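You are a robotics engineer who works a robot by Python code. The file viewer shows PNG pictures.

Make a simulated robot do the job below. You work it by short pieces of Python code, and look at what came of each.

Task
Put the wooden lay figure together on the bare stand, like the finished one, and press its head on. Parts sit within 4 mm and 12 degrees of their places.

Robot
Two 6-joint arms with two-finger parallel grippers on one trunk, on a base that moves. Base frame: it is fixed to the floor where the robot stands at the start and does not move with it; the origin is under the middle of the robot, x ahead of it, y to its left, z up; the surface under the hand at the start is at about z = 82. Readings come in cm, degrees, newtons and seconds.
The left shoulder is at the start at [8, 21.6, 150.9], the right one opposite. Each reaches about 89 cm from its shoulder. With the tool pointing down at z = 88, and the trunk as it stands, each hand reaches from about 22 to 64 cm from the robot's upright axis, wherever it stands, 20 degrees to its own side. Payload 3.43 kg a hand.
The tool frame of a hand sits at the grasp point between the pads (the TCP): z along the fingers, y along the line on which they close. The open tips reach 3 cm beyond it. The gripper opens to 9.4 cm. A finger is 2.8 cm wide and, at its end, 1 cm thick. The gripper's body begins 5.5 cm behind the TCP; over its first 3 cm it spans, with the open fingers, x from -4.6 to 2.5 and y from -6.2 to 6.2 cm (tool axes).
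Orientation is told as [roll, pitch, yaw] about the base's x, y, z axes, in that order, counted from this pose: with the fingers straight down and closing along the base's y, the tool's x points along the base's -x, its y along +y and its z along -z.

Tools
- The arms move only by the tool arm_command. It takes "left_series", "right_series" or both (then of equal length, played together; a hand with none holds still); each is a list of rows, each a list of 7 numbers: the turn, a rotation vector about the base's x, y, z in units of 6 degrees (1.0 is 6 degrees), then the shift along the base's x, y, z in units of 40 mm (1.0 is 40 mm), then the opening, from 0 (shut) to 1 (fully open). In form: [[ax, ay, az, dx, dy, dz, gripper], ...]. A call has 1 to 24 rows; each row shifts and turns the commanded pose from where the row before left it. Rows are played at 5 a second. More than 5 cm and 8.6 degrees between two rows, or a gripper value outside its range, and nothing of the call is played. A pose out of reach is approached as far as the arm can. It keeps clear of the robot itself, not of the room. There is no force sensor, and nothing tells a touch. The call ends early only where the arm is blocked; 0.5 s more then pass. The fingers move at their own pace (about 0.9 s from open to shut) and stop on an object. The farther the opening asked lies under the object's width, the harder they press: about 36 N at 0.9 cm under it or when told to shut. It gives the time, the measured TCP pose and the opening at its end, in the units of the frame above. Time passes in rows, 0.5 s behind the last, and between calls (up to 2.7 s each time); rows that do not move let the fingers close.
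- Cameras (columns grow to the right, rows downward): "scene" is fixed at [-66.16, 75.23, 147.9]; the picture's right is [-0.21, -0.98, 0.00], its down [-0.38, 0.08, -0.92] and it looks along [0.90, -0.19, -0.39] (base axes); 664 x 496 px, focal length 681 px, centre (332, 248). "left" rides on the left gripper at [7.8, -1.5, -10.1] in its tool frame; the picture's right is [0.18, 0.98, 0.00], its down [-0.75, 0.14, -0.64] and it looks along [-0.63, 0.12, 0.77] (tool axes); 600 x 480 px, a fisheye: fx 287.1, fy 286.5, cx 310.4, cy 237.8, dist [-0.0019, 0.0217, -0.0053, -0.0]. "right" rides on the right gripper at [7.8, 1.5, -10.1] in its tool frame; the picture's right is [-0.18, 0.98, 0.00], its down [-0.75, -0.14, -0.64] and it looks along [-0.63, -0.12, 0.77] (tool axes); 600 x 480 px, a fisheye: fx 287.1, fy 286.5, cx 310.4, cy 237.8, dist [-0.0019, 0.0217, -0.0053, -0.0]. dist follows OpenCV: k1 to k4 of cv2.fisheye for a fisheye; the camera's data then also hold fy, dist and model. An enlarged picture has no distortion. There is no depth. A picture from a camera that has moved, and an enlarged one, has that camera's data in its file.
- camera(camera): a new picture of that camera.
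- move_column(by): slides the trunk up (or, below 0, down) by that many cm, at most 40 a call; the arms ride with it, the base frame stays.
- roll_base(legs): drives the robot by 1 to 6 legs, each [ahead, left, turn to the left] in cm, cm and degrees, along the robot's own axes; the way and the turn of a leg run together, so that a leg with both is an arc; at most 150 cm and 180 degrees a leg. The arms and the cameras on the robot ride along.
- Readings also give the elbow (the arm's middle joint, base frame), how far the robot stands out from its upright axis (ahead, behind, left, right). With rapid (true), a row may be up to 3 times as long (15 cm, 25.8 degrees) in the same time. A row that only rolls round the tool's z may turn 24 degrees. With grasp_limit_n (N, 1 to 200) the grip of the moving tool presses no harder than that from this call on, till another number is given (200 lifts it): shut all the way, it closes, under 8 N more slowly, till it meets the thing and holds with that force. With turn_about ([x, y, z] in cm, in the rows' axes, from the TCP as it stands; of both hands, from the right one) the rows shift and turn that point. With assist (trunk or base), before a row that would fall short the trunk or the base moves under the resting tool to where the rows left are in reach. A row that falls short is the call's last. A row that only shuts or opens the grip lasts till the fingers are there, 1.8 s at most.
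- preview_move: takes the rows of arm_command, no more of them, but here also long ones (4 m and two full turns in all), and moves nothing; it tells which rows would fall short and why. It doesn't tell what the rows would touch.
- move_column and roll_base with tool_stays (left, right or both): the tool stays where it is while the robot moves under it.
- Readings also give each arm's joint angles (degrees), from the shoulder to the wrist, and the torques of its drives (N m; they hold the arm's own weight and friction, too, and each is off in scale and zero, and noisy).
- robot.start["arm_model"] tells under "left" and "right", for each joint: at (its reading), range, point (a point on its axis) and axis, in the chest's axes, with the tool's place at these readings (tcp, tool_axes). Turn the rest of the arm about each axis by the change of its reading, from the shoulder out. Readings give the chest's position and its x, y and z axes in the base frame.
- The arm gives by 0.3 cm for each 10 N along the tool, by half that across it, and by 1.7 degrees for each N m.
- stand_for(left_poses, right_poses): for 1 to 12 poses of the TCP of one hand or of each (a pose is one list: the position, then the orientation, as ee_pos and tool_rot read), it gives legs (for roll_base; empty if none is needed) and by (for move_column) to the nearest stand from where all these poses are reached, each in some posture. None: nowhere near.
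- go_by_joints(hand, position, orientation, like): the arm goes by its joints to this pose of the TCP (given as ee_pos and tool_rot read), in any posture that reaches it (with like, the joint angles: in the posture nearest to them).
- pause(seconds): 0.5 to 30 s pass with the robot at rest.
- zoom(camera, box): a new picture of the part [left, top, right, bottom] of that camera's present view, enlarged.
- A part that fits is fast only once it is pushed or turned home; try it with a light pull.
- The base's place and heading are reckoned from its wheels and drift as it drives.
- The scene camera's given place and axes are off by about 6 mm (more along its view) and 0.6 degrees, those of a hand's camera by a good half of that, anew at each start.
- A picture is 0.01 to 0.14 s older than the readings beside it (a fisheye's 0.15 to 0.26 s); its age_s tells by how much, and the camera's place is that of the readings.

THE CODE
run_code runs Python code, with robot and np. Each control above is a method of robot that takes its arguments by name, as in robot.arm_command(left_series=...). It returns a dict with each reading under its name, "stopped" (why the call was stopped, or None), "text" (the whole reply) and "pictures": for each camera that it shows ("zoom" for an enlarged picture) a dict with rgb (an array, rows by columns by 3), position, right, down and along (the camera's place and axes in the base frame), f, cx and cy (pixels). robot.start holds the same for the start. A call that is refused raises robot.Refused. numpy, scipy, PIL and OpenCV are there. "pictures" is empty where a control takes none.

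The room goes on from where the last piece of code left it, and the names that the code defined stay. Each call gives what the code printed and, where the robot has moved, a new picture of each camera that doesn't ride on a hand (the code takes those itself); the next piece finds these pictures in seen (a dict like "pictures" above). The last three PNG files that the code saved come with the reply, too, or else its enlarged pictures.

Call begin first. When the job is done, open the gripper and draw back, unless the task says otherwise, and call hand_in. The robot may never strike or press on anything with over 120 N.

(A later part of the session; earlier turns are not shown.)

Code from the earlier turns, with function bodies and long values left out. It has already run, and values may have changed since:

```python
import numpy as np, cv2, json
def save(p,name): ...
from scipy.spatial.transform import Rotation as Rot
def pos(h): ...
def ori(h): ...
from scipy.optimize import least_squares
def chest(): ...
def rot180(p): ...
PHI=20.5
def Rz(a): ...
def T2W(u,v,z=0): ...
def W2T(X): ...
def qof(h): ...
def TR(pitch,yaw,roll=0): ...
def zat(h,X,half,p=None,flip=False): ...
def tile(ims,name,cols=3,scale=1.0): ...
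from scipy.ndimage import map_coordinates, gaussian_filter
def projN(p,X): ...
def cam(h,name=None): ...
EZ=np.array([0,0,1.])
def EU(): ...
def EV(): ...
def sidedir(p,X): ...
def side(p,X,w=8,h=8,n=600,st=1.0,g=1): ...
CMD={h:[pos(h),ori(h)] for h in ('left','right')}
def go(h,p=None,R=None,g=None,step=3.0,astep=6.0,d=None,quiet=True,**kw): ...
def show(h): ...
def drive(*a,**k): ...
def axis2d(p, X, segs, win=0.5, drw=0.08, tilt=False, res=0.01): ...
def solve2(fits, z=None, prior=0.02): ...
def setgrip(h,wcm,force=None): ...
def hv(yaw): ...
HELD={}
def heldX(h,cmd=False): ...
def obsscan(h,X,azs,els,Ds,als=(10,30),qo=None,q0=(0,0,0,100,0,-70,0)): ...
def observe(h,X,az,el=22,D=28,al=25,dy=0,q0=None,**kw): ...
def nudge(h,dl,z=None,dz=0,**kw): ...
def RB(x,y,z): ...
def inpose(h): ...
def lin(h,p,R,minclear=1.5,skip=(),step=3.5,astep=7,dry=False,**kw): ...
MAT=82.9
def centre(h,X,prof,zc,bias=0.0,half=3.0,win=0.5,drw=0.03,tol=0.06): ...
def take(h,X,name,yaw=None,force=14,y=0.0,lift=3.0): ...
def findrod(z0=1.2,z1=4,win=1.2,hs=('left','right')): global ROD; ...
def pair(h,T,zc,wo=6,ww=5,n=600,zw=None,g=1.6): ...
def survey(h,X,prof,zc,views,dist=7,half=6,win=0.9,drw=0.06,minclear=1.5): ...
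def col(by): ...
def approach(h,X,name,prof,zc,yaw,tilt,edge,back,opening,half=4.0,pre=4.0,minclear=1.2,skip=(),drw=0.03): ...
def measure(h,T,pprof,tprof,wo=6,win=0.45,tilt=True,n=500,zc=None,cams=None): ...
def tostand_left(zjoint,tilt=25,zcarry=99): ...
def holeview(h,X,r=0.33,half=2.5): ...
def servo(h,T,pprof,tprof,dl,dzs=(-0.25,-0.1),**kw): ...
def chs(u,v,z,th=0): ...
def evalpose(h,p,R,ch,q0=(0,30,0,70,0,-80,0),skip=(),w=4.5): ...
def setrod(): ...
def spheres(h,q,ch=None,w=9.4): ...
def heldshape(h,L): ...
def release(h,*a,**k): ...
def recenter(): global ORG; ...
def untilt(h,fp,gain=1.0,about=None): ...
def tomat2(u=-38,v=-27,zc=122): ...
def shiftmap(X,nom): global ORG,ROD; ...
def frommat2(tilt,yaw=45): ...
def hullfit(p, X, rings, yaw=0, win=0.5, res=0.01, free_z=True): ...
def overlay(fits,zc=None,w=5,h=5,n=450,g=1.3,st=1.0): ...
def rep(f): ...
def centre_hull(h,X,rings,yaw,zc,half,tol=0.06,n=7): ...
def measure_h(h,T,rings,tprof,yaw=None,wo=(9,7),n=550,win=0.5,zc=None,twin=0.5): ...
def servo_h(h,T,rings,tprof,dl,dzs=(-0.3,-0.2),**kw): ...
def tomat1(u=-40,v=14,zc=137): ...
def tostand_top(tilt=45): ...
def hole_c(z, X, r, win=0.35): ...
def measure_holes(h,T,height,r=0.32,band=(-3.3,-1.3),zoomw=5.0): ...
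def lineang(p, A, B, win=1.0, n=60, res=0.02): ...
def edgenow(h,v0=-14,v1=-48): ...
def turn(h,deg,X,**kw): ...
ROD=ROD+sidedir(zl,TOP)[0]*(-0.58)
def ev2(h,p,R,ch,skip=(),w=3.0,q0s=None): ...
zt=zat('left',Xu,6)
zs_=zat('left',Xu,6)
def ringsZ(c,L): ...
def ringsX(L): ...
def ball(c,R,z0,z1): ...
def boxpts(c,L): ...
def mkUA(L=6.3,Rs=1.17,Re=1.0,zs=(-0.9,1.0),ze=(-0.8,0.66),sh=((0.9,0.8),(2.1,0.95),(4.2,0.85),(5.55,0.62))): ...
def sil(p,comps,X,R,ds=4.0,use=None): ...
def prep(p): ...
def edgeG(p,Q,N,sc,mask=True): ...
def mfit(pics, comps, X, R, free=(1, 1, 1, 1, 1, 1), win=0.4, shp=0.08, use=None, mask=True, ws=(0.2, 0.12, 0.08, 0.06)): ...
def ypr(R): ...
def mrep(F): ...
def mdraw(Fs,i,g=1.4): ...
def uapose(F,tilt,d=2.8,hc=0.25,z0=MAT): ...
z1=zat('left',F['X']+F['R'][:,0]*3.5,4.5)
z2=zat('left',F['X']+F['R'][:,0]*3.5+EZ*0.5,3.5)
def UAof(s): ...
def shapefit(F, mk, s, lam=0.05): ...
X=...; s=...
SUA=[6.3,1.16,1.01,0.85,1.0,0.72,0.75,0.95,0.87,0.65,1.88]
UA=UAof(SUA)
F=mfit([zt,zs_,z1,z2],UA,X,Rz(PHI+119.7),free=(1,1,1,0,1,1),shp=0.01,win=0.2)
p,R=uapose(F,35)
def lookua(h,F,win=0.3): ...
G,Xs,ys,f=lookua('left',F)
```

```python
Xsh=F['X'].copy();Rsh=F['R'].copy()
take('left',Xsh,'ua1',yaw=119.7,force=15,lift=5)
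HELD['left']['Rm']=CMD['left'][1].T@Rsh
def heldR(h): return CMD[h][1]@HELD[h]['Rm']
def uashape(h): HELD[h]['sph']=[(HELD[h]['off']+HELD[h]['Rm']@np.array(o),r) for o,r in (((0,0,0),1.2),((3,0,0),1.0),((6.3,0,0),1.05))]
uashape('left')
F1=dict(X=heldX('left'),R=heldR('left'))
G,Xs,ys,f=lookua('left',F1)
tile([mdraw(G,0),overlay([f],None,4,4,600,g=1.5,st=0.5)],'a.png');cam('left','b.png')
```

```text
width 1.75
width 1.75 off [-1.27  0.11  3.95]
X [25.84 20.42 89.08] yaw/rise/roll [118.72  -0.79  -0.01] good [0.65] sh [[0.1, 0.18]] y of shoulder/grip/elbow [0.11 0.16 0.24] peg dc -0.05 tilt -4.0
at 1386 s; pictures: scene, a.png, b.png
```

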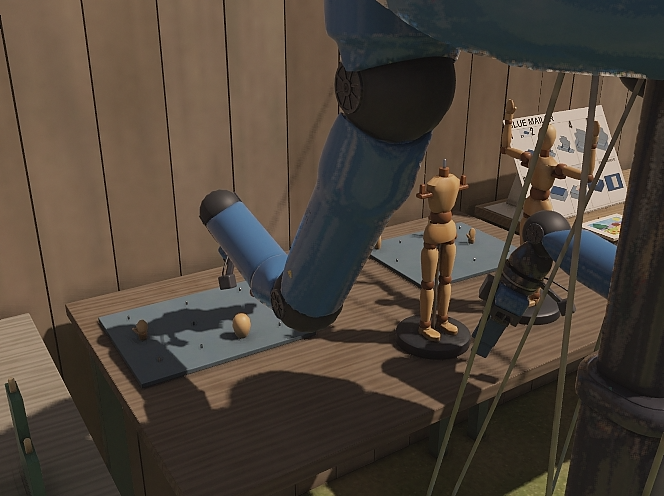

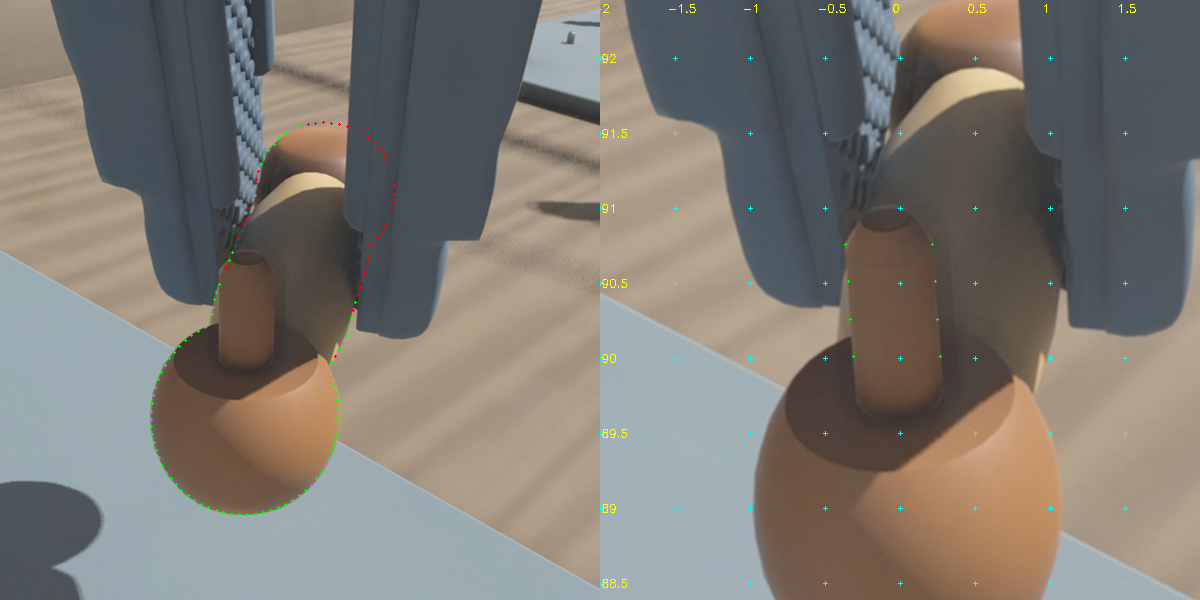

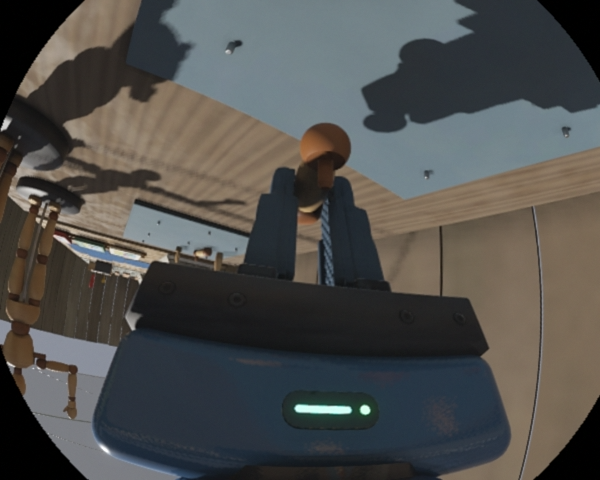

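```python
lin('left',T2W(10,32,101),TR(35,-40),minclear=1.0)
col(150.6-chest()[0][2]);drive(-61,5.5)
SHL=lambda s,z=113.6:ROD*[1,1,0]+EV()*4.65*s+EZ*z
def uaplace(h,Xs,yaw):
    Rw=Rz(PHI+yaw);R=Rw@HELD[h]['Rm'].T;return np.array(Xs)-R@HELD[h]['off'],R
p,R=uaplace('left',SHL(1,117.0)+EV()*2.5,90)
lin('left',T2W(-4,24,114),TR(38,-70));lin('left',p,R);show('left')
obsscan('right',SHL(1,115),(0,15,30,45),(-25,-15),(22,26),(30,),q0=(-30,-35,0,133,-30,-35,30))
```

```text
chest z 150.43
drive [[-20.9, -8.6, 0.0]] (5.3, 'chestA/body')
base at [-60.59   5.58 150.53] 20.46820020904929
left T [ -0.33  10.55 119.51] rpy [0.0, -34.3, -90.1] w 1.75 j [-5.5, 34.1, 0.0, 88.2, 37.6, -113.4, -66.4]
0 -25 22 30 [-41. -10.   0. 107. -75. -42.  74.] (4.0, 'chestB/finger')
0 -25 26 30 [-46. -14.   0. 107. -80. -47.  80.] (7.7, 'chestB/finger')
0 -15 22 30 [-40.  -9.   0. 115. -54. -51.  53.] (4.4, 'chestB/finger')
0 -15 26 30 [-46. -13.   0. 117. -59. -54.  59.] (8.1, 'chestB/finger')
15 -25 22 30 [-26. -15.   0. 111. -44. -16.  44.] (2.5, 'chestB/finger')
15 -25 26 30 [-28. -20.   0. 112. -61. -15.  61.] (6.2, 'chestB/finger')
15 -15 22 30 [-26. -13.   0. 119. -20. -33.  20.] (3.0, 'chestB/finger')
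15 -15 26 30 [-28. -20.   0. 123. -25. -30.  25.] (6.6, 'chestB/finger')
30 -25 22 30 [-10. -13.   0. 110.  60. -23. -60.] (0.7, 'brk/finger')
30 -25 26 30 [ -7. -18.   0. 111.  72. -25. -72.] (4.2, 'brk/finger')
30 -15 22 30 [-10. -12.   0. 118.  33. -37. -33.] (1.2, 'brk/finger')
30 -15 26 30 [ -7. -18.   0. 121.  40. -36. -40.] (4.6, 'brk/finger')
45 -25 22 30 [  2.  -6.   0. 103.  77. -49. -76.] (-1.3, 'brk/finger')
45 -25 26 30 [  7.  -9.   0. 103.  81. -53. -81.] (2.2, 'brk/finger')
45 -15 22 30 [  2.  -5.   0. 111.  58. -56. -58.] (-0.9, 'brk/finger')
45 -15 26 30 [  7.  -9.   0. 113.  62. -60. -63.] (2.6, 'brk/finger')
at 1398 s; pictures: scene
```

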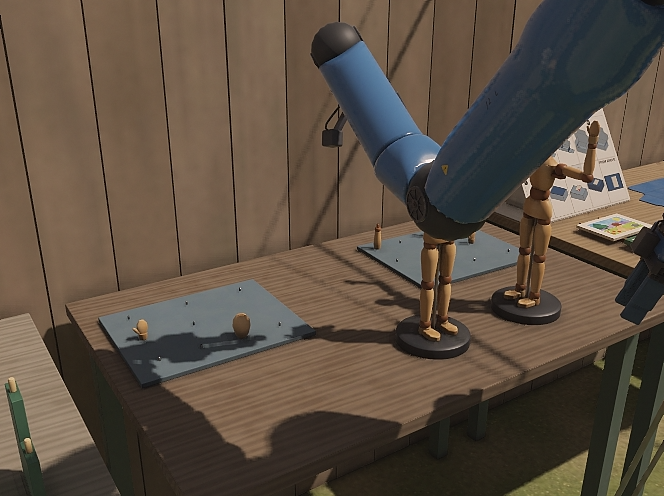

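```python
setgrip('right',9.4)
lin('right',T2W(-22,-6,108),TR(55,20))
observe('right',SHL(1,115),0,-18,24,30,q0=(-43,-11,0,113,-60,-50,60))
Xc=SHL(1,115.3)+EV()*2
zo=zat('right',Xc,7.5);zw=zat('left',SHL(1,114),6)
tile([side(zo,Xc,14,14,750,g=1.5),side(zw,SHL(1,114),12,14,750,g=1.4)],'a.png')
zb=zat('right',heldX('left'),2.0);save(rot180(zb),'b.png')
```

```text
at 1405 s; pictures: scene, a.png, b.png
```

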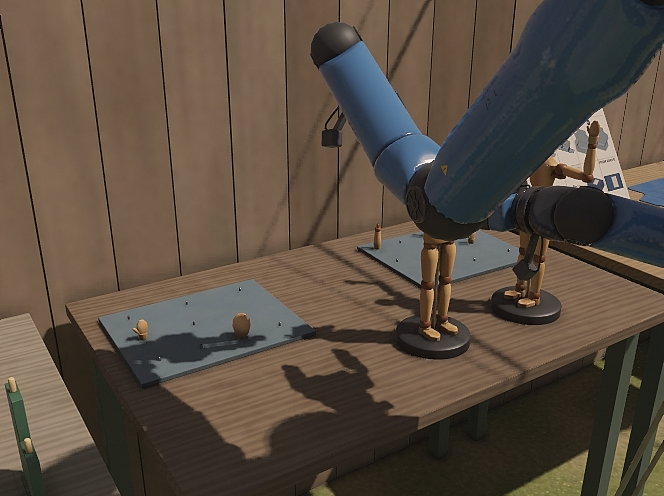

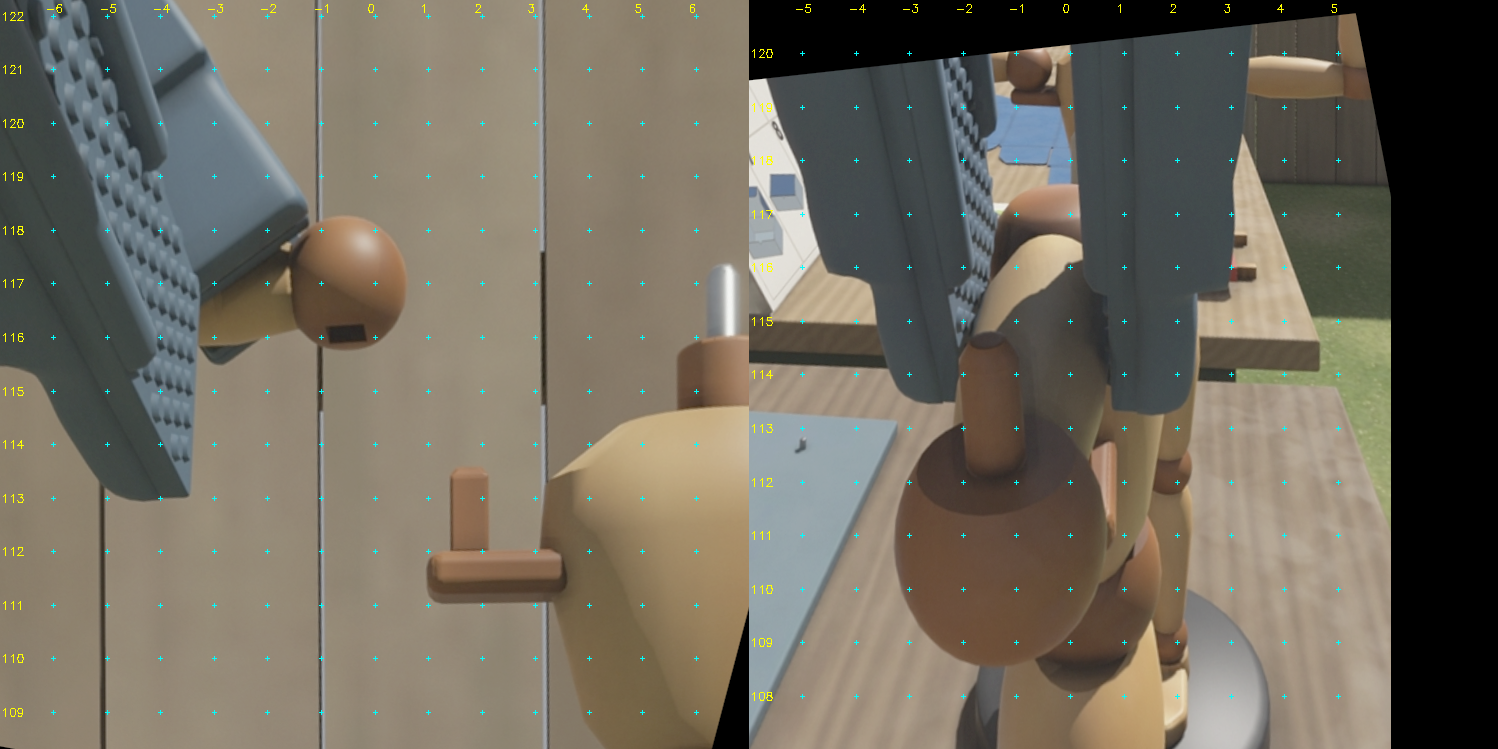

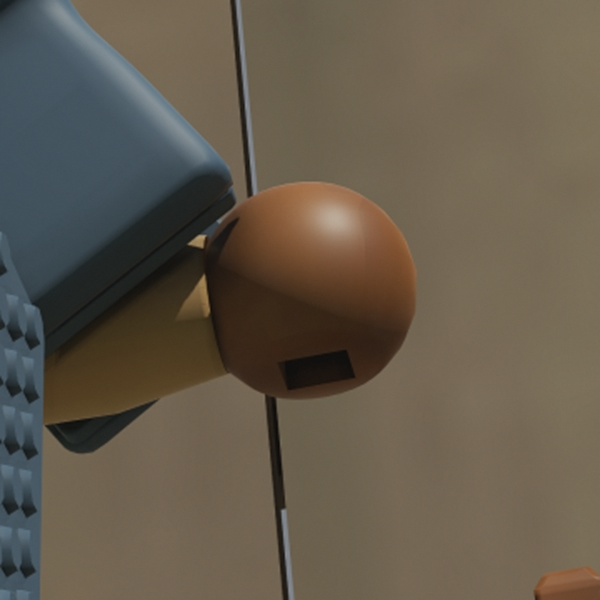

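```python
def pegline(p,X,z0,z1,r,win=0.15,res=0.004):
    f=axis2d(p,X,[(z0,z1,r,r)],win=win,drw=0.05,tilt=True);e=f['e'];zs=np.linspace(z0,z1,30);out=[]
    for s in (-1,1):
        c=np.array([f['c'](z) for z in zs])+s*(r+f['dr']);a=np.arange(-0.06,0.06,res)
        P=X+(c[:,None]+a[None,:])[...,None]*e+zs[:,None,None]*EZ;uv=projN(p,P.reshape(-1,3)).reshape(len(zs),len(a),2).astype(np.float32)
        im=np.log(cv2.remap(np.ascontiguousarray(p['rgb']).astype(np.float32),uv[...,0],uv[...,1],cv2.INTER_CUBIC).clip(0)+12)
        g=gaussian_filter(im,(0.5,2.5,0),order=(0,1,0),mode='nearest');m=g.mean(2,keepdims=True);G=np.sqrt(0.5*m[...,0]**2+6*((g-m)**2).sum(2))
        o=c+a[G.argmax(1)];zm_=zs.mean();x=least_squares(lambda x:o-x[0]-x[1]*(zs-zm_),[np.median(o),0],loss='cauchy',f_scale=0.008).x;out.append(x)
    out=np.array(out);f['dc']=out[:,0].mean();f['t']=out[:,1].mean();f['w']=out[1,0]-out[0,0];f['ts']=np.degrees(out[:,1]);dc,t,zm_=f['dc'],f['t'],f['zm'];f['c']=lambda z:dc+t*(z-zm_);f['dr']=f['w']/2-r
    return f
X=heldX('left');Rm=heldR('left');E=X+Rm[:,0]*6.3
zw=zat('left',E+EZ*0.8,2.0);f=pegline(zw,E,0.8,1.6,0.29,win=0.35);print(f['dc'],f['w'],f['ts'])
observe('right',X+EV()*3-EZ*1,0,-8,26,30,q0=qof('right'))
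zo=zat('right',X+EV()*3,5.5)
Fo=mfit([zo],UA,X,Rm,free=(0,0,0,0,1,0),shp=1,win=0.5);print(mrep(Fo))
fo=pegline(zo,E,0.8,1.6,0.29,win=0.4);print(fo['dc'],fo['w'],fo['ts'])
tile([overlay([f],None,3,3,600,g=1.5,st=0.5),mdraw(Fo,0),side(zo,X+EV()*3,10,10,600,g=1.5)],'a.png')
```

```text
-0.0343710746199507 0.5776929483464999 [-3.46 -4.31]
X [ -0.35   7.36 116.97] yaw/rise/roll [89.96 -1.08  0.01] good [0.57] sh [[-0.05, 0.04]]
0.032750584067532895 0.5657044630431647 [-1.42 -1.57]
at 1406 s; pictures: scene, a.png
```

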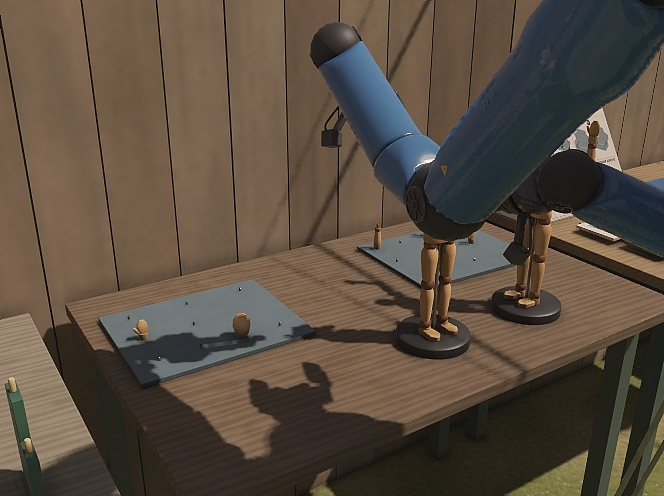

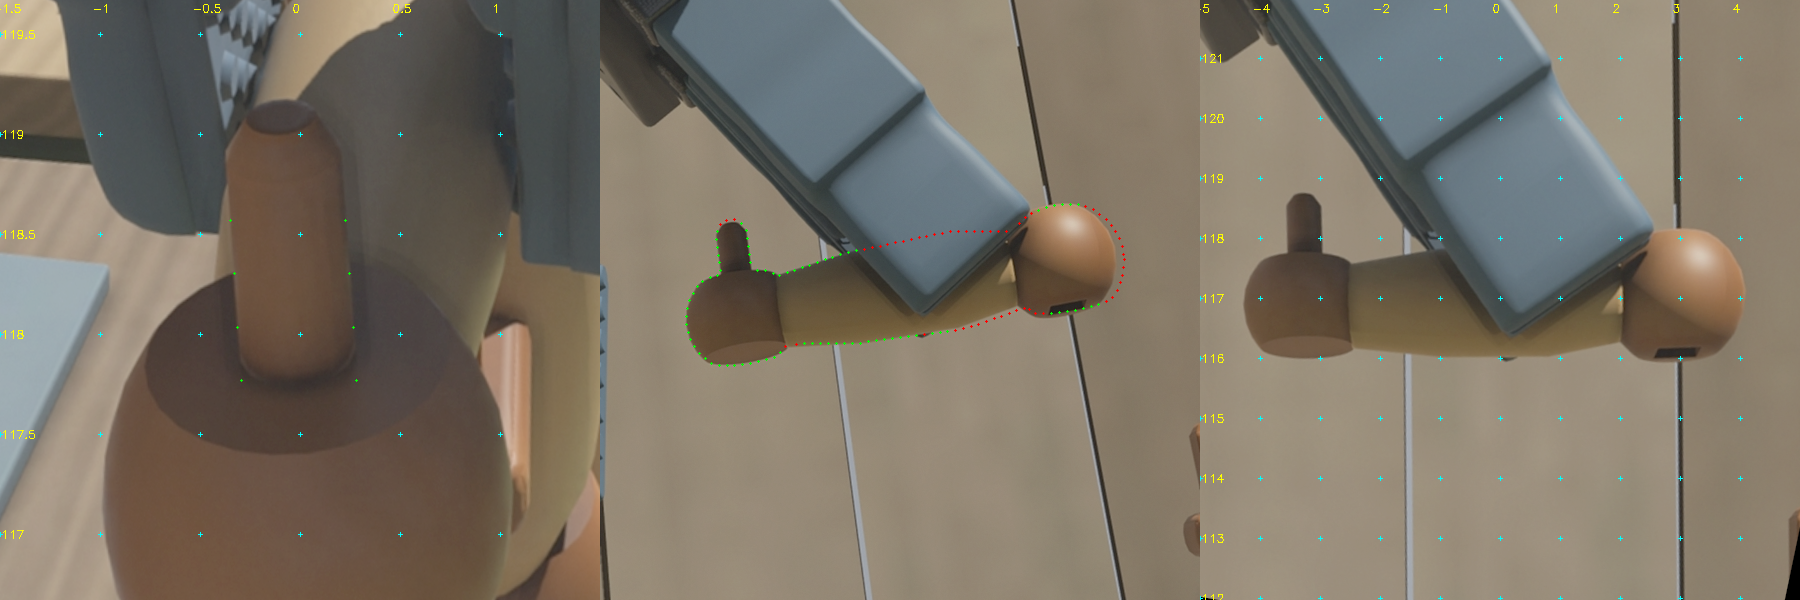

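```python
def fixup(h,tu,tv):
    # the held part's z axis leans tu deg toward +u and tv deg toward +v now
    Rm=heldR(h);zz=EZ+np.tan(np.radians(tu))*EU()+np.tan(np.radians(tv))*EV();zz/=np.linalg.norm(zz)
    ax=np.cross(Rm[:,2],zz);Q=Rot.from_rotvec(ax).as_matrix();HELD[h]['Rm']=CMD[h][1].T@Q@Rm;HELD[h]['up']=HELD[h]['Rm'][:,2]
fixup('left',3.9,1.3);uashape('left')
PEG=SHL(1,113.55)+EV()*0.25
p,R=uaplace('left',PEG+EZ*2.0,90.5);print(lin('left',p,R,dry=True));lin('left',p,R,minclear=0.3,step=1.0,blend=0);show('left')
BALL=dict(sh=ball((0,0,0),1.16,-0.9,1.0))
def mball(c,h,PEG,yawc=0,win=0.4,half=3.2):
    X=heldX(h);z=zat(c,PEG+EZ*0.5,half);e,d=sidedir(z,PEG);a=np.arctan2(d[1],d[0])-np.radians(PHI+yawc)
    r=0.34*(abs(np.cos(a))+abs(np.sin(a)))-0.04*abs(np.sin(2*a))
    b=axis2d(z,PEG,[(-1.2,-0.35,r,r)],win=win,drw=0.05)
    G=mfit([z],UA,X,heldR(h),free=(0,0,0,0,0,0),shp=1,win=win,use=('sh',))
    Xs=X+z['right']*G['sh'][0][0]+z['down']*G['sh'][0][1]
    ray_=Xs-z['position'];Xs=z['position']+ray_*((PEG-z['position'])@d)/(ray_@d)
    s=(Xs-PEG)@e;print('az %.0f ball %.2f z %.2f good %s | peg %.2f (s %.2f dr %.2f) diff %.2f'%(np.degrees(a)+yawc,s,Xs[2],G['good'],b['dc'],b['s'],b['dr'],s-b['dc']))
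    im=overlay([b],PEG[2]+0.6,5,5,550,g=1.6,st=0.5).copy();cv2.drawMarker(im,(int(275+s*110),int(275-(Xs[2]-PEG[2]-0.6)*110)),(0,255,0),cv2.MARKER_CROSS,12,1)
    return dict(z=z,e=e,s=s,b=b,im=im,G=G)
def dsolve(ms):
    A=np.array([m['e'][:2] for m in ms]);dl=np.r_[np.linalg.lstsq(A,[m['s']-m['b']['dc'] for m in ms],rcond=None)[0],0];print('delta uv',(Rz(-PHI)@dl)[:2]);return dl
obsscan('right',PEG,(-20,-10,40,48),(-12,),(27,),(25,35),q0=(-30,-15,0,120,-30,-45,30))
```

```text
((0.6, 'brk/held'), array([  -8.93,   31.81,    0.  ,   90.19,   33.75, -108.67,  -66.81]))
left T [ -0.76   8.21 117.78] rpy [4.5, -33.2, -92.1] w 1.75 j [-8.6, 31.4, 0.0, 90.3, 34.2, -108.7, -67.1]
-20 -12 27 25 [-59.   2.   0. 101. -75. -83.  75.] (-1.9, 'arm:fore/upper')
-20 -12 27 35 [-56.   3.   0. 102. -64. -84.  71.] (-2.2, 'arm:fore/upper')
-10 -12 27 25 [-56.  -7.   0. 110. -71. -70.  70.] (3.7, 'arm:body/elbow')
-10 -12 27 35 [-53.  -6.   0. 111. -59. -73.  64.] (3.5, 'arm:fore/upper')
40 -12 27 25 [  5. -14.   0. 117.  62. -52. -62.] (4.5, 'brk/finger')
40 -12 27 35 [  3. -12.   0. 117.  48. -57. -51.] (3.9, 'brk/finger')
48 -12 27 25 [ 11.  -8.   0. 111.  68. -64. -68.] (2.2, 'figh1/wrist')
48 -12 27 35 [  8.  -6.   0. 112.  56. -67. -60.] (2.1, 'figh1/wrist')
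at 1408 s; pictures: scene
```

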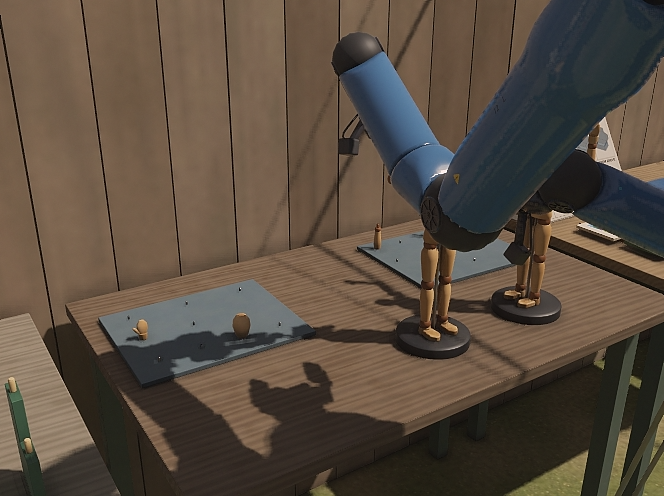

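```python
def obsA(): observe('right',PEG,-5,-12,26,30,q0=(-50,-9,0,113,-60,-62,60))
def obsB(): observe('right',PEG,42,-12,27,32,q0=(5,-12,0,116,55,-57,-55))
obsA();mA=mball('right','left',PEG,win=0.6)
obsB();mB=mball('right','left',PEG,win=0.6)
dl=dsolve([mA,mB]);PEG=solve2([mA['b'],mB['b']]);print('peg',W2T(PEG))
tile([mA['im'],mB['im']],'a.png')
```

```text
Traceback (most recent call last):
  File "code181", line 1, in obsA
    def obsA(): observe('right',PEG,-5,-12,26,30,q0=(-50,-9,0,113,-60,-62,60))
                ~~~~~~~^^^^^^^^^^^^^^^^^^^^^^^^^^^^^^^^^^^^^^^^^^^^^^^^^^^^^^^
  File "code54", line 4, in observe
    p,R=obspose(h,X,az,el,D,al,dy);return gop(h,p,R,q0 if q0 is not None else QOB,**kw)
                                          ~~~^^^^^^^^^^^^^^^^^^^^^^^^^^^^^^^^^^^^^^^^^^
  File "code38", line 54, in gop
    return goq(h,q,end=(np.array(p,float),R),**kw)
  File "code38", line 41, in goq
    if c[0]<minclear: raise RuntimeError('too close %s'%(c,))
                      ^^^^^^^^^^^^^^^^^^^^^^^^^^^^^^^^^^^^^^^
RuntimeError: too close (1.1, 'arm:body/elbow')
at 1408 s; pictures: none, as the robot has not moved
```

```python
go('right',d=-EV()*4)
obsA();mA=mball('right','left',PEG,win=0.6)
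obsB();mB=mball('right','left',PEG,win=0.6)
dl=dsolve([mA,mB]);PEG=solve2([mA['b'],mB['b']]);print('peg',W2T(PEG))
tile([mA['im'],mB['im']],'a.png')
```

```text
az -5 ball -0.01 z 115.62 good [0.82] | peg 0.09 (s 0.35 dr -0.01) diff -0.10
az 43 ball -0.15 z 115.56 good [0.89] | peg 0.03 (s 0.33 dr 0.04) diff -0.18
delta uv [-0.14  0.12]
peg [ -0.45   4.91 113.55]
at 1414 s; pictures: scene, a.png
```

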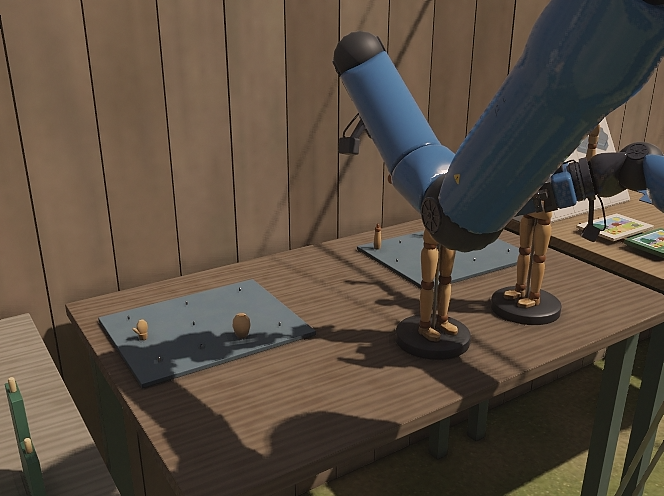

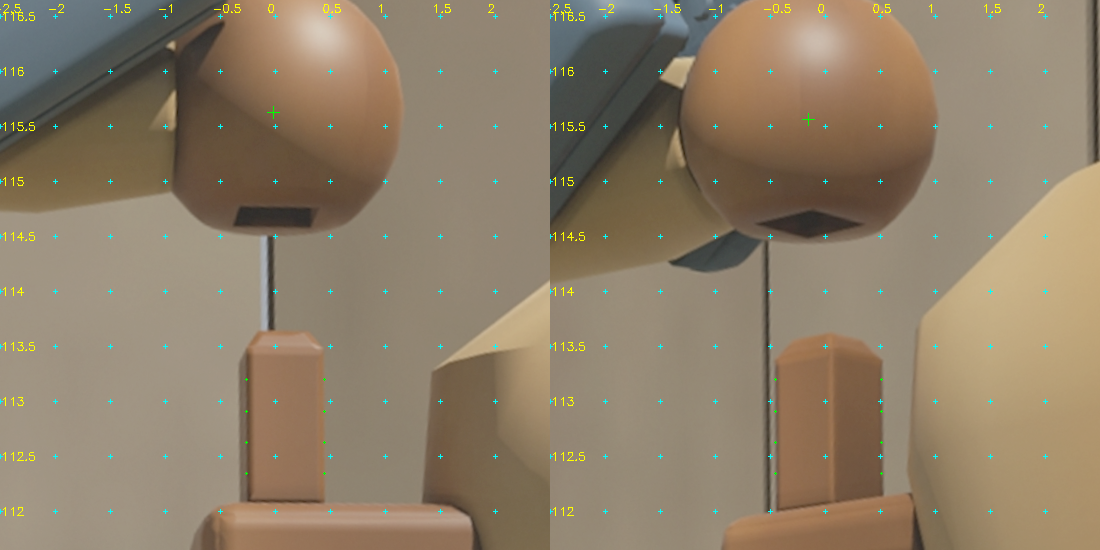

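```python
def sqr(z,X,yawc=0):
    e,d=sidedir(z,X);a=np.arctan2(d[1],d[0])-np.radians(PHI+yawc);return 0.343*(abs(np.cos(a))+abs(np.sin(a)))
def chestlook(c,yawc=1,win=0.4,sides=(1,-1)):
    z=zat(c,ROD*[1,1,0]+EZ*114,6.5);out={}
    for s in sides:
        X=ROD*[1,1,0]+hv(90+yawc)*4.65*s+EZ*113.55;r=sqr(z,X,yawc);out[s]=axis2d(z,X,[(-1.2,-0.35,r,r)],win=win,drw=0.02)
    out[0]=axis2d(z,ROD*[1,1,0]+EZ*117.15,[(-2.4,-1.55,0.83,0.83),(-1.1,-0.3,0.29,0.29)],win=win,drw=0.03)
    return out
cB=chestlook('right');obsA();cA=chestlook('right')
P={k:solve2([cA[k],cB[k]]) for k in cA};print({k:W2T(v) for k,v in P.items()},[round(c[k]['s'],2) for c in (cA,cB) for k in c])
d=W2T(P[1])-W2T(P[-1]);print('chest yaw',np.degrees(np.arctan2(d[1],d[0]))-90,np.linalg.norm(d[:2]))
X=heldX('left');Rm=heldR('left');E=X+Rm[:,0]*6.3
zw=zat('left',E+EZ*0.8,2.0);f=pegline(zw,E,0.8,1.6,0.29,win=0.35);print('roll',f['dc'],f['w'],f['ts'])
G,Xs,ys,f2=lookua('left',dict(X=X,R=Rm))
tile([overlay([cA[0],cA[1],cA[-1]],114,12,6,450,g=1.5),overlay([cB[0],cB[1],cB[-1]],114,12,6,450,g=1.5)],'a.png',cols=1);save(dict(rgb=mdraw(G,0)),'b.png')
print(edgenow('left'))
```

```text
{1: array([ -0.4 ,   4.94, 113.55]), -1: array([ -0.17,  -4.4 , 113.55]), 0: array([ -0.23,   0.28, 117.15])} [0.27, 0.3, 0.19, 0.32, 0.35, 0.16]
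chest yaw 1.4423746573452831 9.344833017190487
roll 0.07277269832872672 0.5712067750827514 [0.24 0.49]
X [ -0.6    5.16 115.36] yaw/rise/roll [89.99  0.   -0.  ] good [0.37] sh [[-0.13, 0.21]] y of shoulder/grip/elbow [-0.1  -0.08 -0.06] peg dc 0.00 tilt 0.0
((0.16, 0.08, 1.0), (-0.16, -0.01, 0.68))
at 1417 s; pictures: scene, a.png, b.png
```

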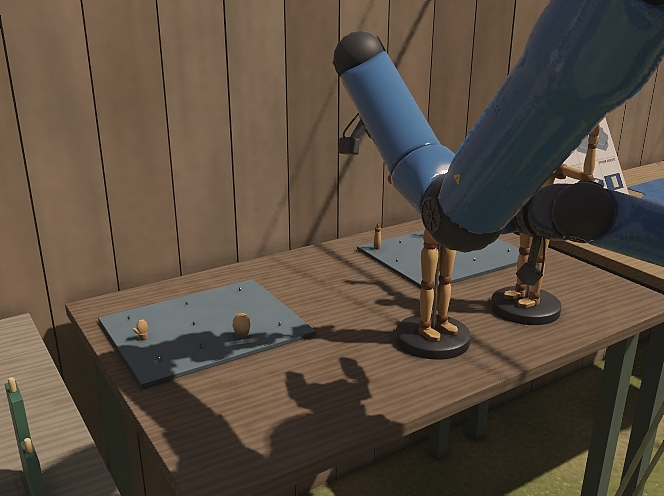

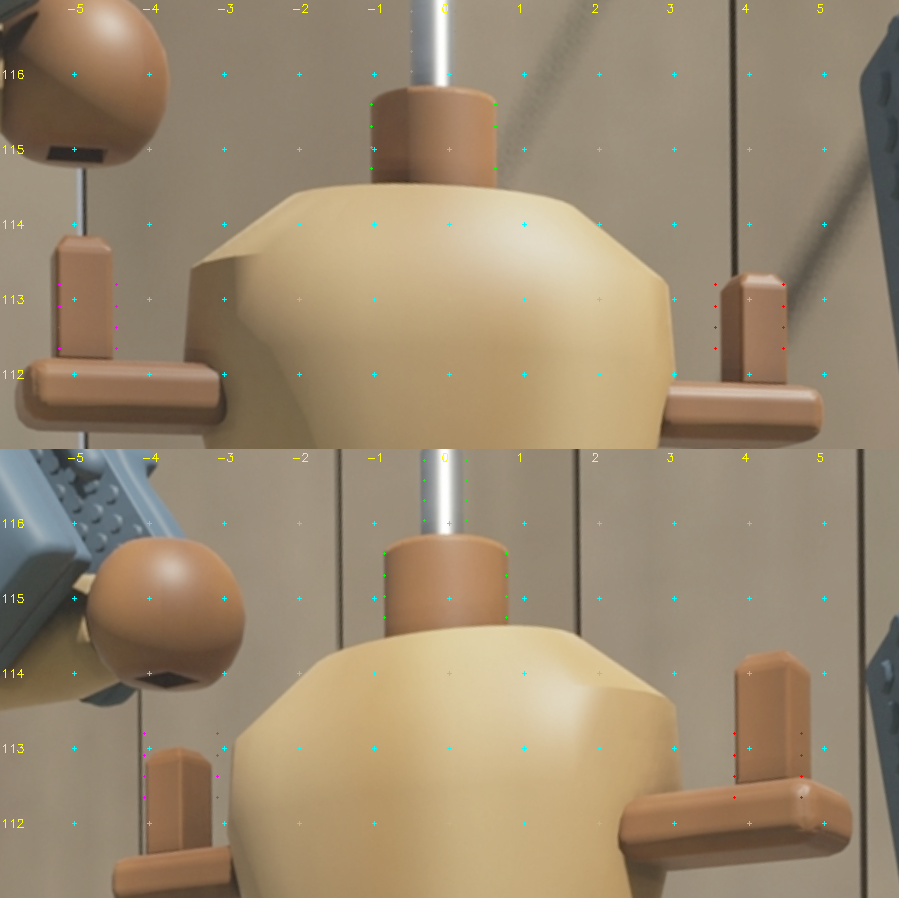

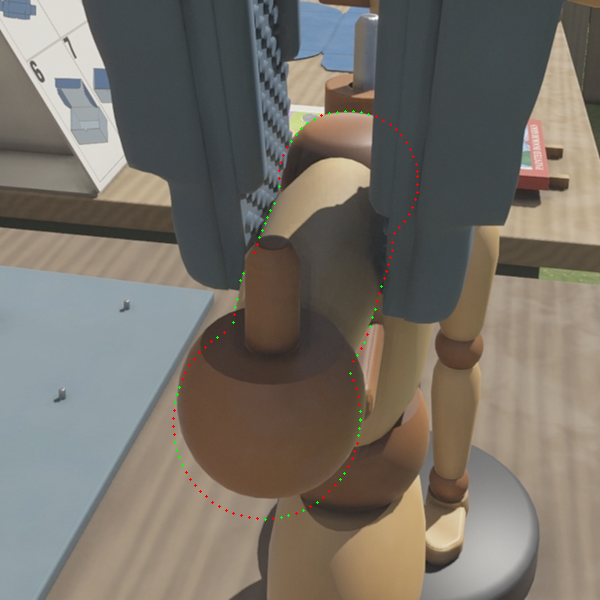

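```python
def obsA(): observe('right',PEG,-3,-10,26,30,dy=8,q0=(-50,-9,0,113,-60,-62,60))
def pitchcheck(c,h):
    X=heldX(h);Rm=heldR(h);z=zat(c,X+Rm[:,0]*3,5.2)
    a=mfit([z],UA,X,Rm,free=(0,)*6,shp=1,win=0.4,use=('sh',));b=mfit([z],UA,X,Rm,free=(0,)*6,shp=1,win=0.4,use=('el','peg'))
    up=lambda G:(z['right']*G['sh'][0][0]+z['down']*G['sh'][0][1])[2]
    f=pegline(z,X+Rm[:,0]*6.3,0.85,1.6,0.29,win=0.4)
    print('elbow rise deg %.2f'%np.degrees((up(b)-up(a))/6.3),a['good'],b['good'],'peg tilt',f['ts']);return mdraw([a,b],0)
turn('left',0.9,heldX('left',True))
dl0=Rz(PHI)@np.array([-0.16,0.07,0]);nudge('left',dl0,dz=-0.55)
obsA();mA=mball('right','left',PEG,yawc=1.4,win=0.3);im=pitchcheck('right','left')
obsB();mB=mball('right','left',PEG,yawc=1.4,win=0.3);dl=dsolve([mA,mB]);print('read-cmd',Rz(-PHI)@(pos('left')-CMD['left'][0]))
tile([mA['im'],mB['im'],im],'a.png')
```

```text
az -2 ball 0.03 z 114.96 good [0.9] | peg 0.10 (s 0.37 dr -0.01) diff -0.07
elbow rise deg 0.08 [0.95] [0.79] peg tilt [-0.76 -0.43]
az 43 ball 0.10 z 114.98 good [0.92] | peg 0.09 (s 0.33 dr 0.04) diff 0.01
delta uv [0.08 0.07]
read-cmd [-0.04 -0.06 -0.06]
at 1424 s; pictures: scene, a.png
```

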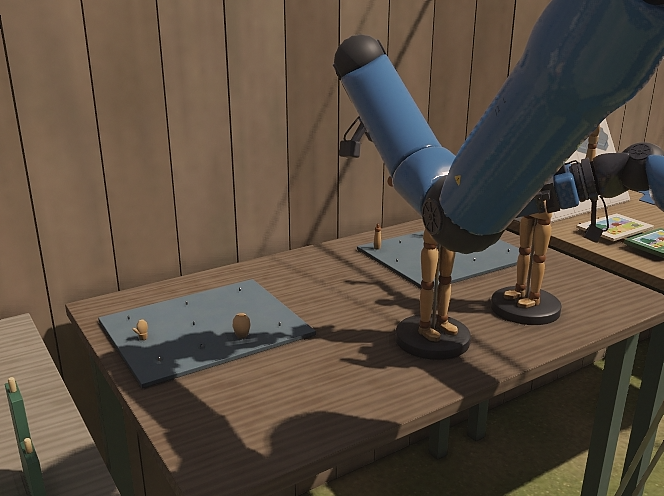

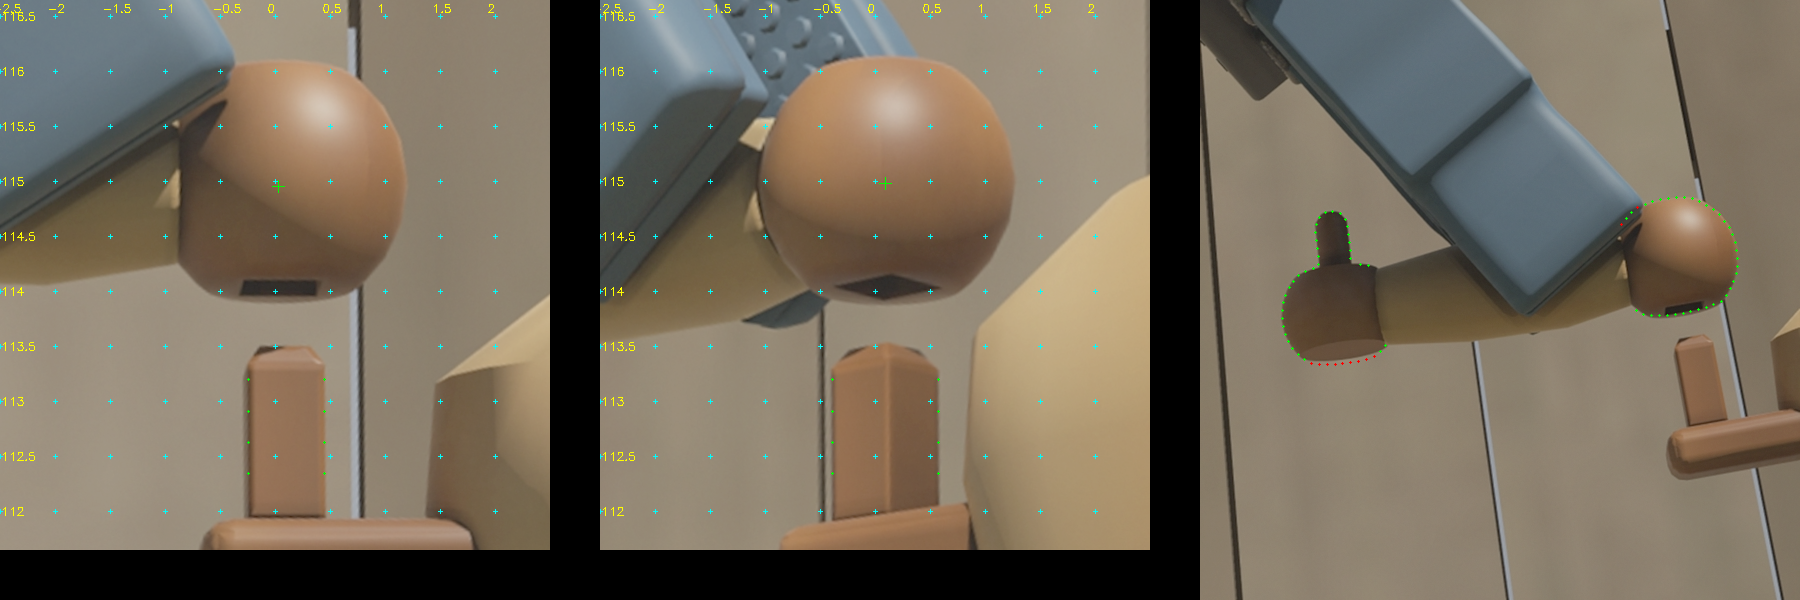

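```python
p=0.5*(CMD['left'][0]+pos('left'))-Rz(PHI)@np.array([0.07,0.05,0]);p[2]=CMD['left'][0][2]
go('left',p-EZ*0.25,step=0.15,blend=0);go('left',p-EZ*1.1,step=0.12,blend=0)
mB=mball('right','left',PEG,yawc=1.4,win=0.3);print('read-cmd',Rz(-PHI)@(pos('left')-CMD['left'][0]),W2T(heldX('left')))
X=heldX('left');Rm=heldR('left');E=X+Rm[:,0]*6.3
zw=zat('left',E+EZ*0.8,2.0);f=pegline(zw,E,0.8,1.6,0.29,win=0.35);print('roll',f['dc'],f['w'],f['ts'])
tile([mB['im'],overlay([f],None,3,3,550,g=1.5,st=0.5)],'a.png')
```

```text
az 42 ball -0.09 z 114.16 good [0.8] | peg -0.06 (s 0.31 dr 0.04) diff -0.03
read-cmd [-0.19  0.1   0.19] [ -0.62   5.01 114.09]
roll -0.14177363322543074 0.5875115882330062 [-0.68 -0.93]
at 1427 s; pictures: scene, a.png
```

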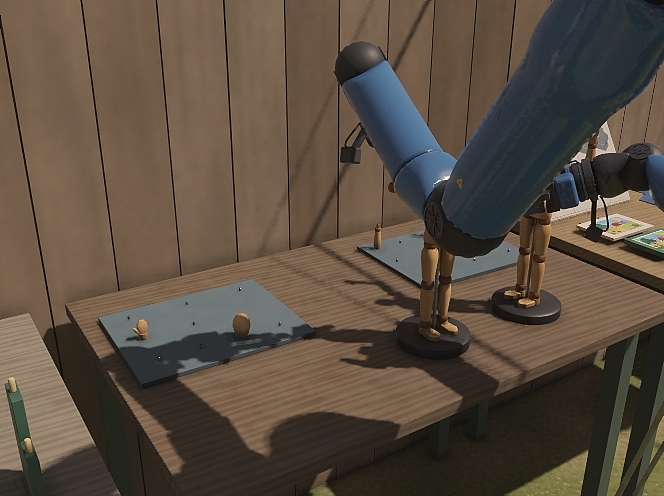

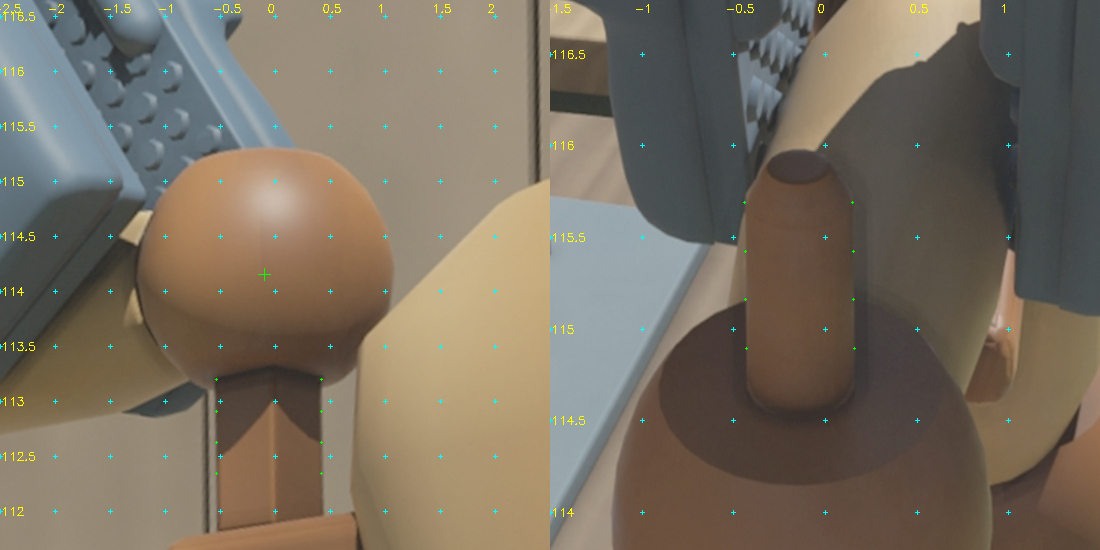

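```python
go('left',d=EZ*1.0,step=0.2,blend=0)
def yawlook(c,h,yawc,side_=1):
    X=heldX(h);Rm=heldR(h);z=zat(c,X+Rm[:,0]*3,5.0);out={}
    for k,use,x in (('sh',('sh',),0),('el',('el','peg'),6.3)):
        G=mfit([z],UA,X,Rm,free=(0,)*6,shp=1,win=0.4,use=use);Y=X+Rm[:,0]*x;e,d=sidedir(z,Y)
        sc=((Y-z['position'])@z['along'])/np.linalg.norm(X-z['position'])
        s=(z['right']*G['sh'][0][0]+z['down']*G['sh'][0][1])*sc
        out[k]=dict(X=Y,e=e,dc=s@e,dz=s[2],G=G,s=G['good'][0])
    out['im']=mdraw([out['sh']['G'],out['el']['G']],0)
    out.update(chestlook(c,yawc));return out
def yawsolve(A,B):
    P={k:W2T(solve2([A[k],B[k]],prior=0.003)) for k in ('sh','el',1,-1,0)};print({k:v[:2] for k,v in P.items()},[round(c[k]['s'],2) for c in (A,B) for k in P])
    d=P[1]-P[-1];a=P['el']-P['sh'];yc=np.degrees(np.arctan2(d[1],d[0]))-90;ya=np.degrees(np.arctan2(a[1],a[0]))
    print('chest yaw %.2f (span %.2f) arm yaw %.2f (L %.2f) rise %.2f'%(yc,np.linalg.norm(d[:2]),ya,np.linalg.norm(a[:2]),np.degrees(np.mean([c['el']['dz']-c['sh']['dz'] for c in (A,B)])/6.3)));return yc,ya
yB=yawlook('right','left',1.5);mB=mball('right','left',PEG,yawc=1.4,win=0.3,half=2.2)
obsA();yA=yawlook('right','left',1.5);mA=mball('right','left',PEG,yawc=1.4,win=0.3,half=2.2)
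yawsolve(yA,yB);dsolve([mA,mB])
tile([yA['im'],yB['im'],side(mA['z'],PEG+EZ*0.2,2,2,600,g=2,st=0.5),side(mB['z'],PEG+EZ*0.2,2,2,600,g=2,st=0.5)],'a.png',cols=2)
```

```text
az 42 ball -0.01 z 115.07 good [0.89] | peg -0.04 (s 0.34 dr 0.04) diff 0.03
az -2 ball 0.13 z 115.16 good [0.93] | peg 0.03 (s 0.37 dr 0.00) diff 0.10
{'sh': array([-0.59,  4.8 ]), 'el': array([-0.71, 11.  ]), 1: array([-0.52,  4.9 ]), -1: array([-0.42, -4.5 ]), 0: array([-0.33,  0.26])} [0.94, 0.82, 0.3, 0.05, 0.17, 0.9, 0.84, 0.31, 0.35, 0.15]
chest yaw 0.60 (span 9.40) arm yaw 91.05 (L 6.21) rise -1.09
delta uv [-0.06 -0.1 ]
at 1432 s; pictures: scene, a.png
```

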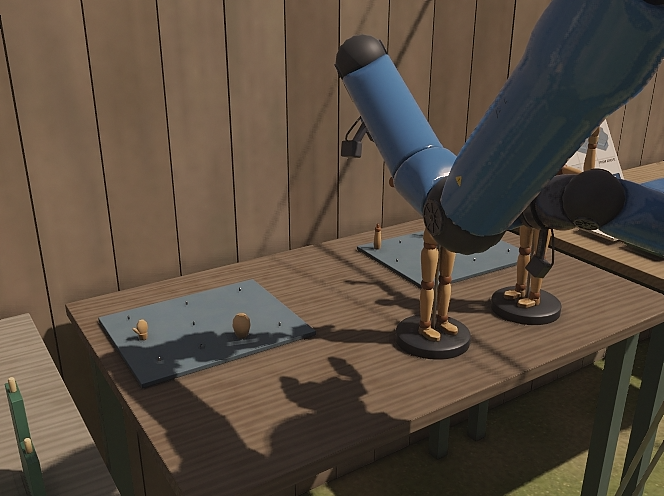

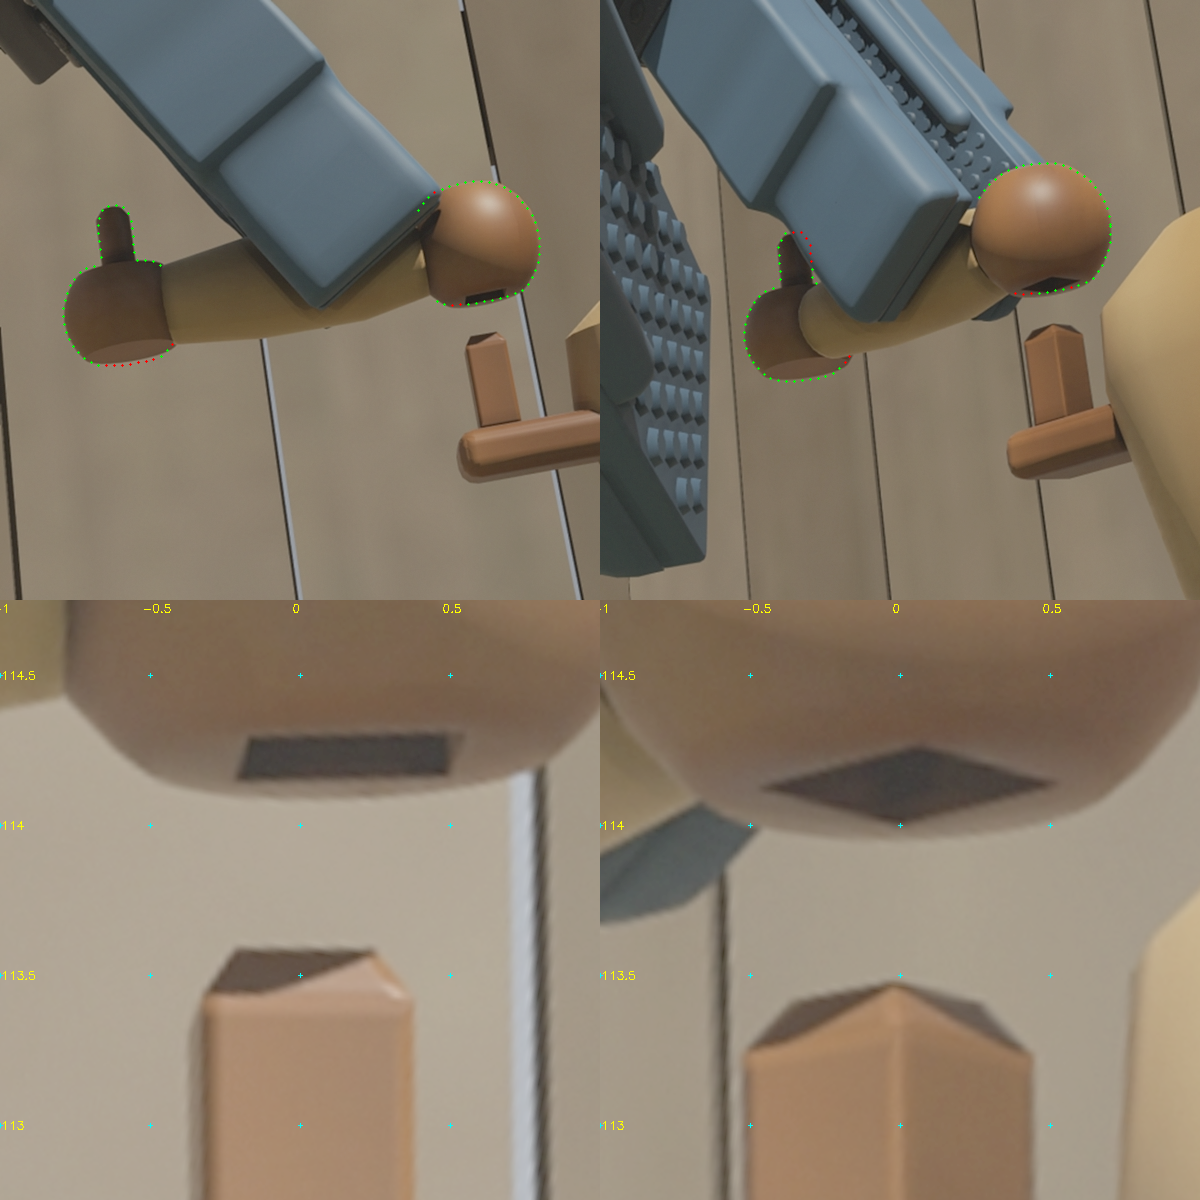

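```python
print(setgrip('left',0,force=28))
Xc=heldX('left',True);Q=Rot.from_rotvec(np.radians(1.2)*EU()).as_matrix()
# elbow (+v) up = rotation about +u
HELD['left']['Rm']=CMD['left'][1].T@Q.T@heldR('left')
pnew=Xc+Q@(pos('left')-Xc)+Rz(PHI)@np.array([0.06,0.10,-0.15])
go('left',pnew,Q@CMD['left'][1],blend=0)
mA=mball('right','left',PEG,yawc=1,win=0.3,half=2.5);im=pitchcheck('right','left')
obsB();mB=mball('right','left',PEG,yawc=1,win=0.3,half=2.5);dl=dsolve([mA,mB]);print('read-cmd',Rz(-PHI)@(pos('left')-CMD['left'][0]))
tile([mA['im'],mB['im'],im],'a.png')
```

```text
1.72
az -2 ball 0.06 z 114.99 good [0.88] | peg 0.02 (s 0.37 dr 0.00) diff 0.04
elbow rise deg -0.03 [0.91] [0.82] peg tilt [-0.62 -0.72]
az 42 ball -0.10 z 114.83 good [0.94] | peg -0.11 (s 0.33 dr 0.03) diff 0.01
delta uv [-0.03 -0.04]
read-cmd [-0.09  0.04  0.02]
at 1439 s; pictures: scene, a.png
```

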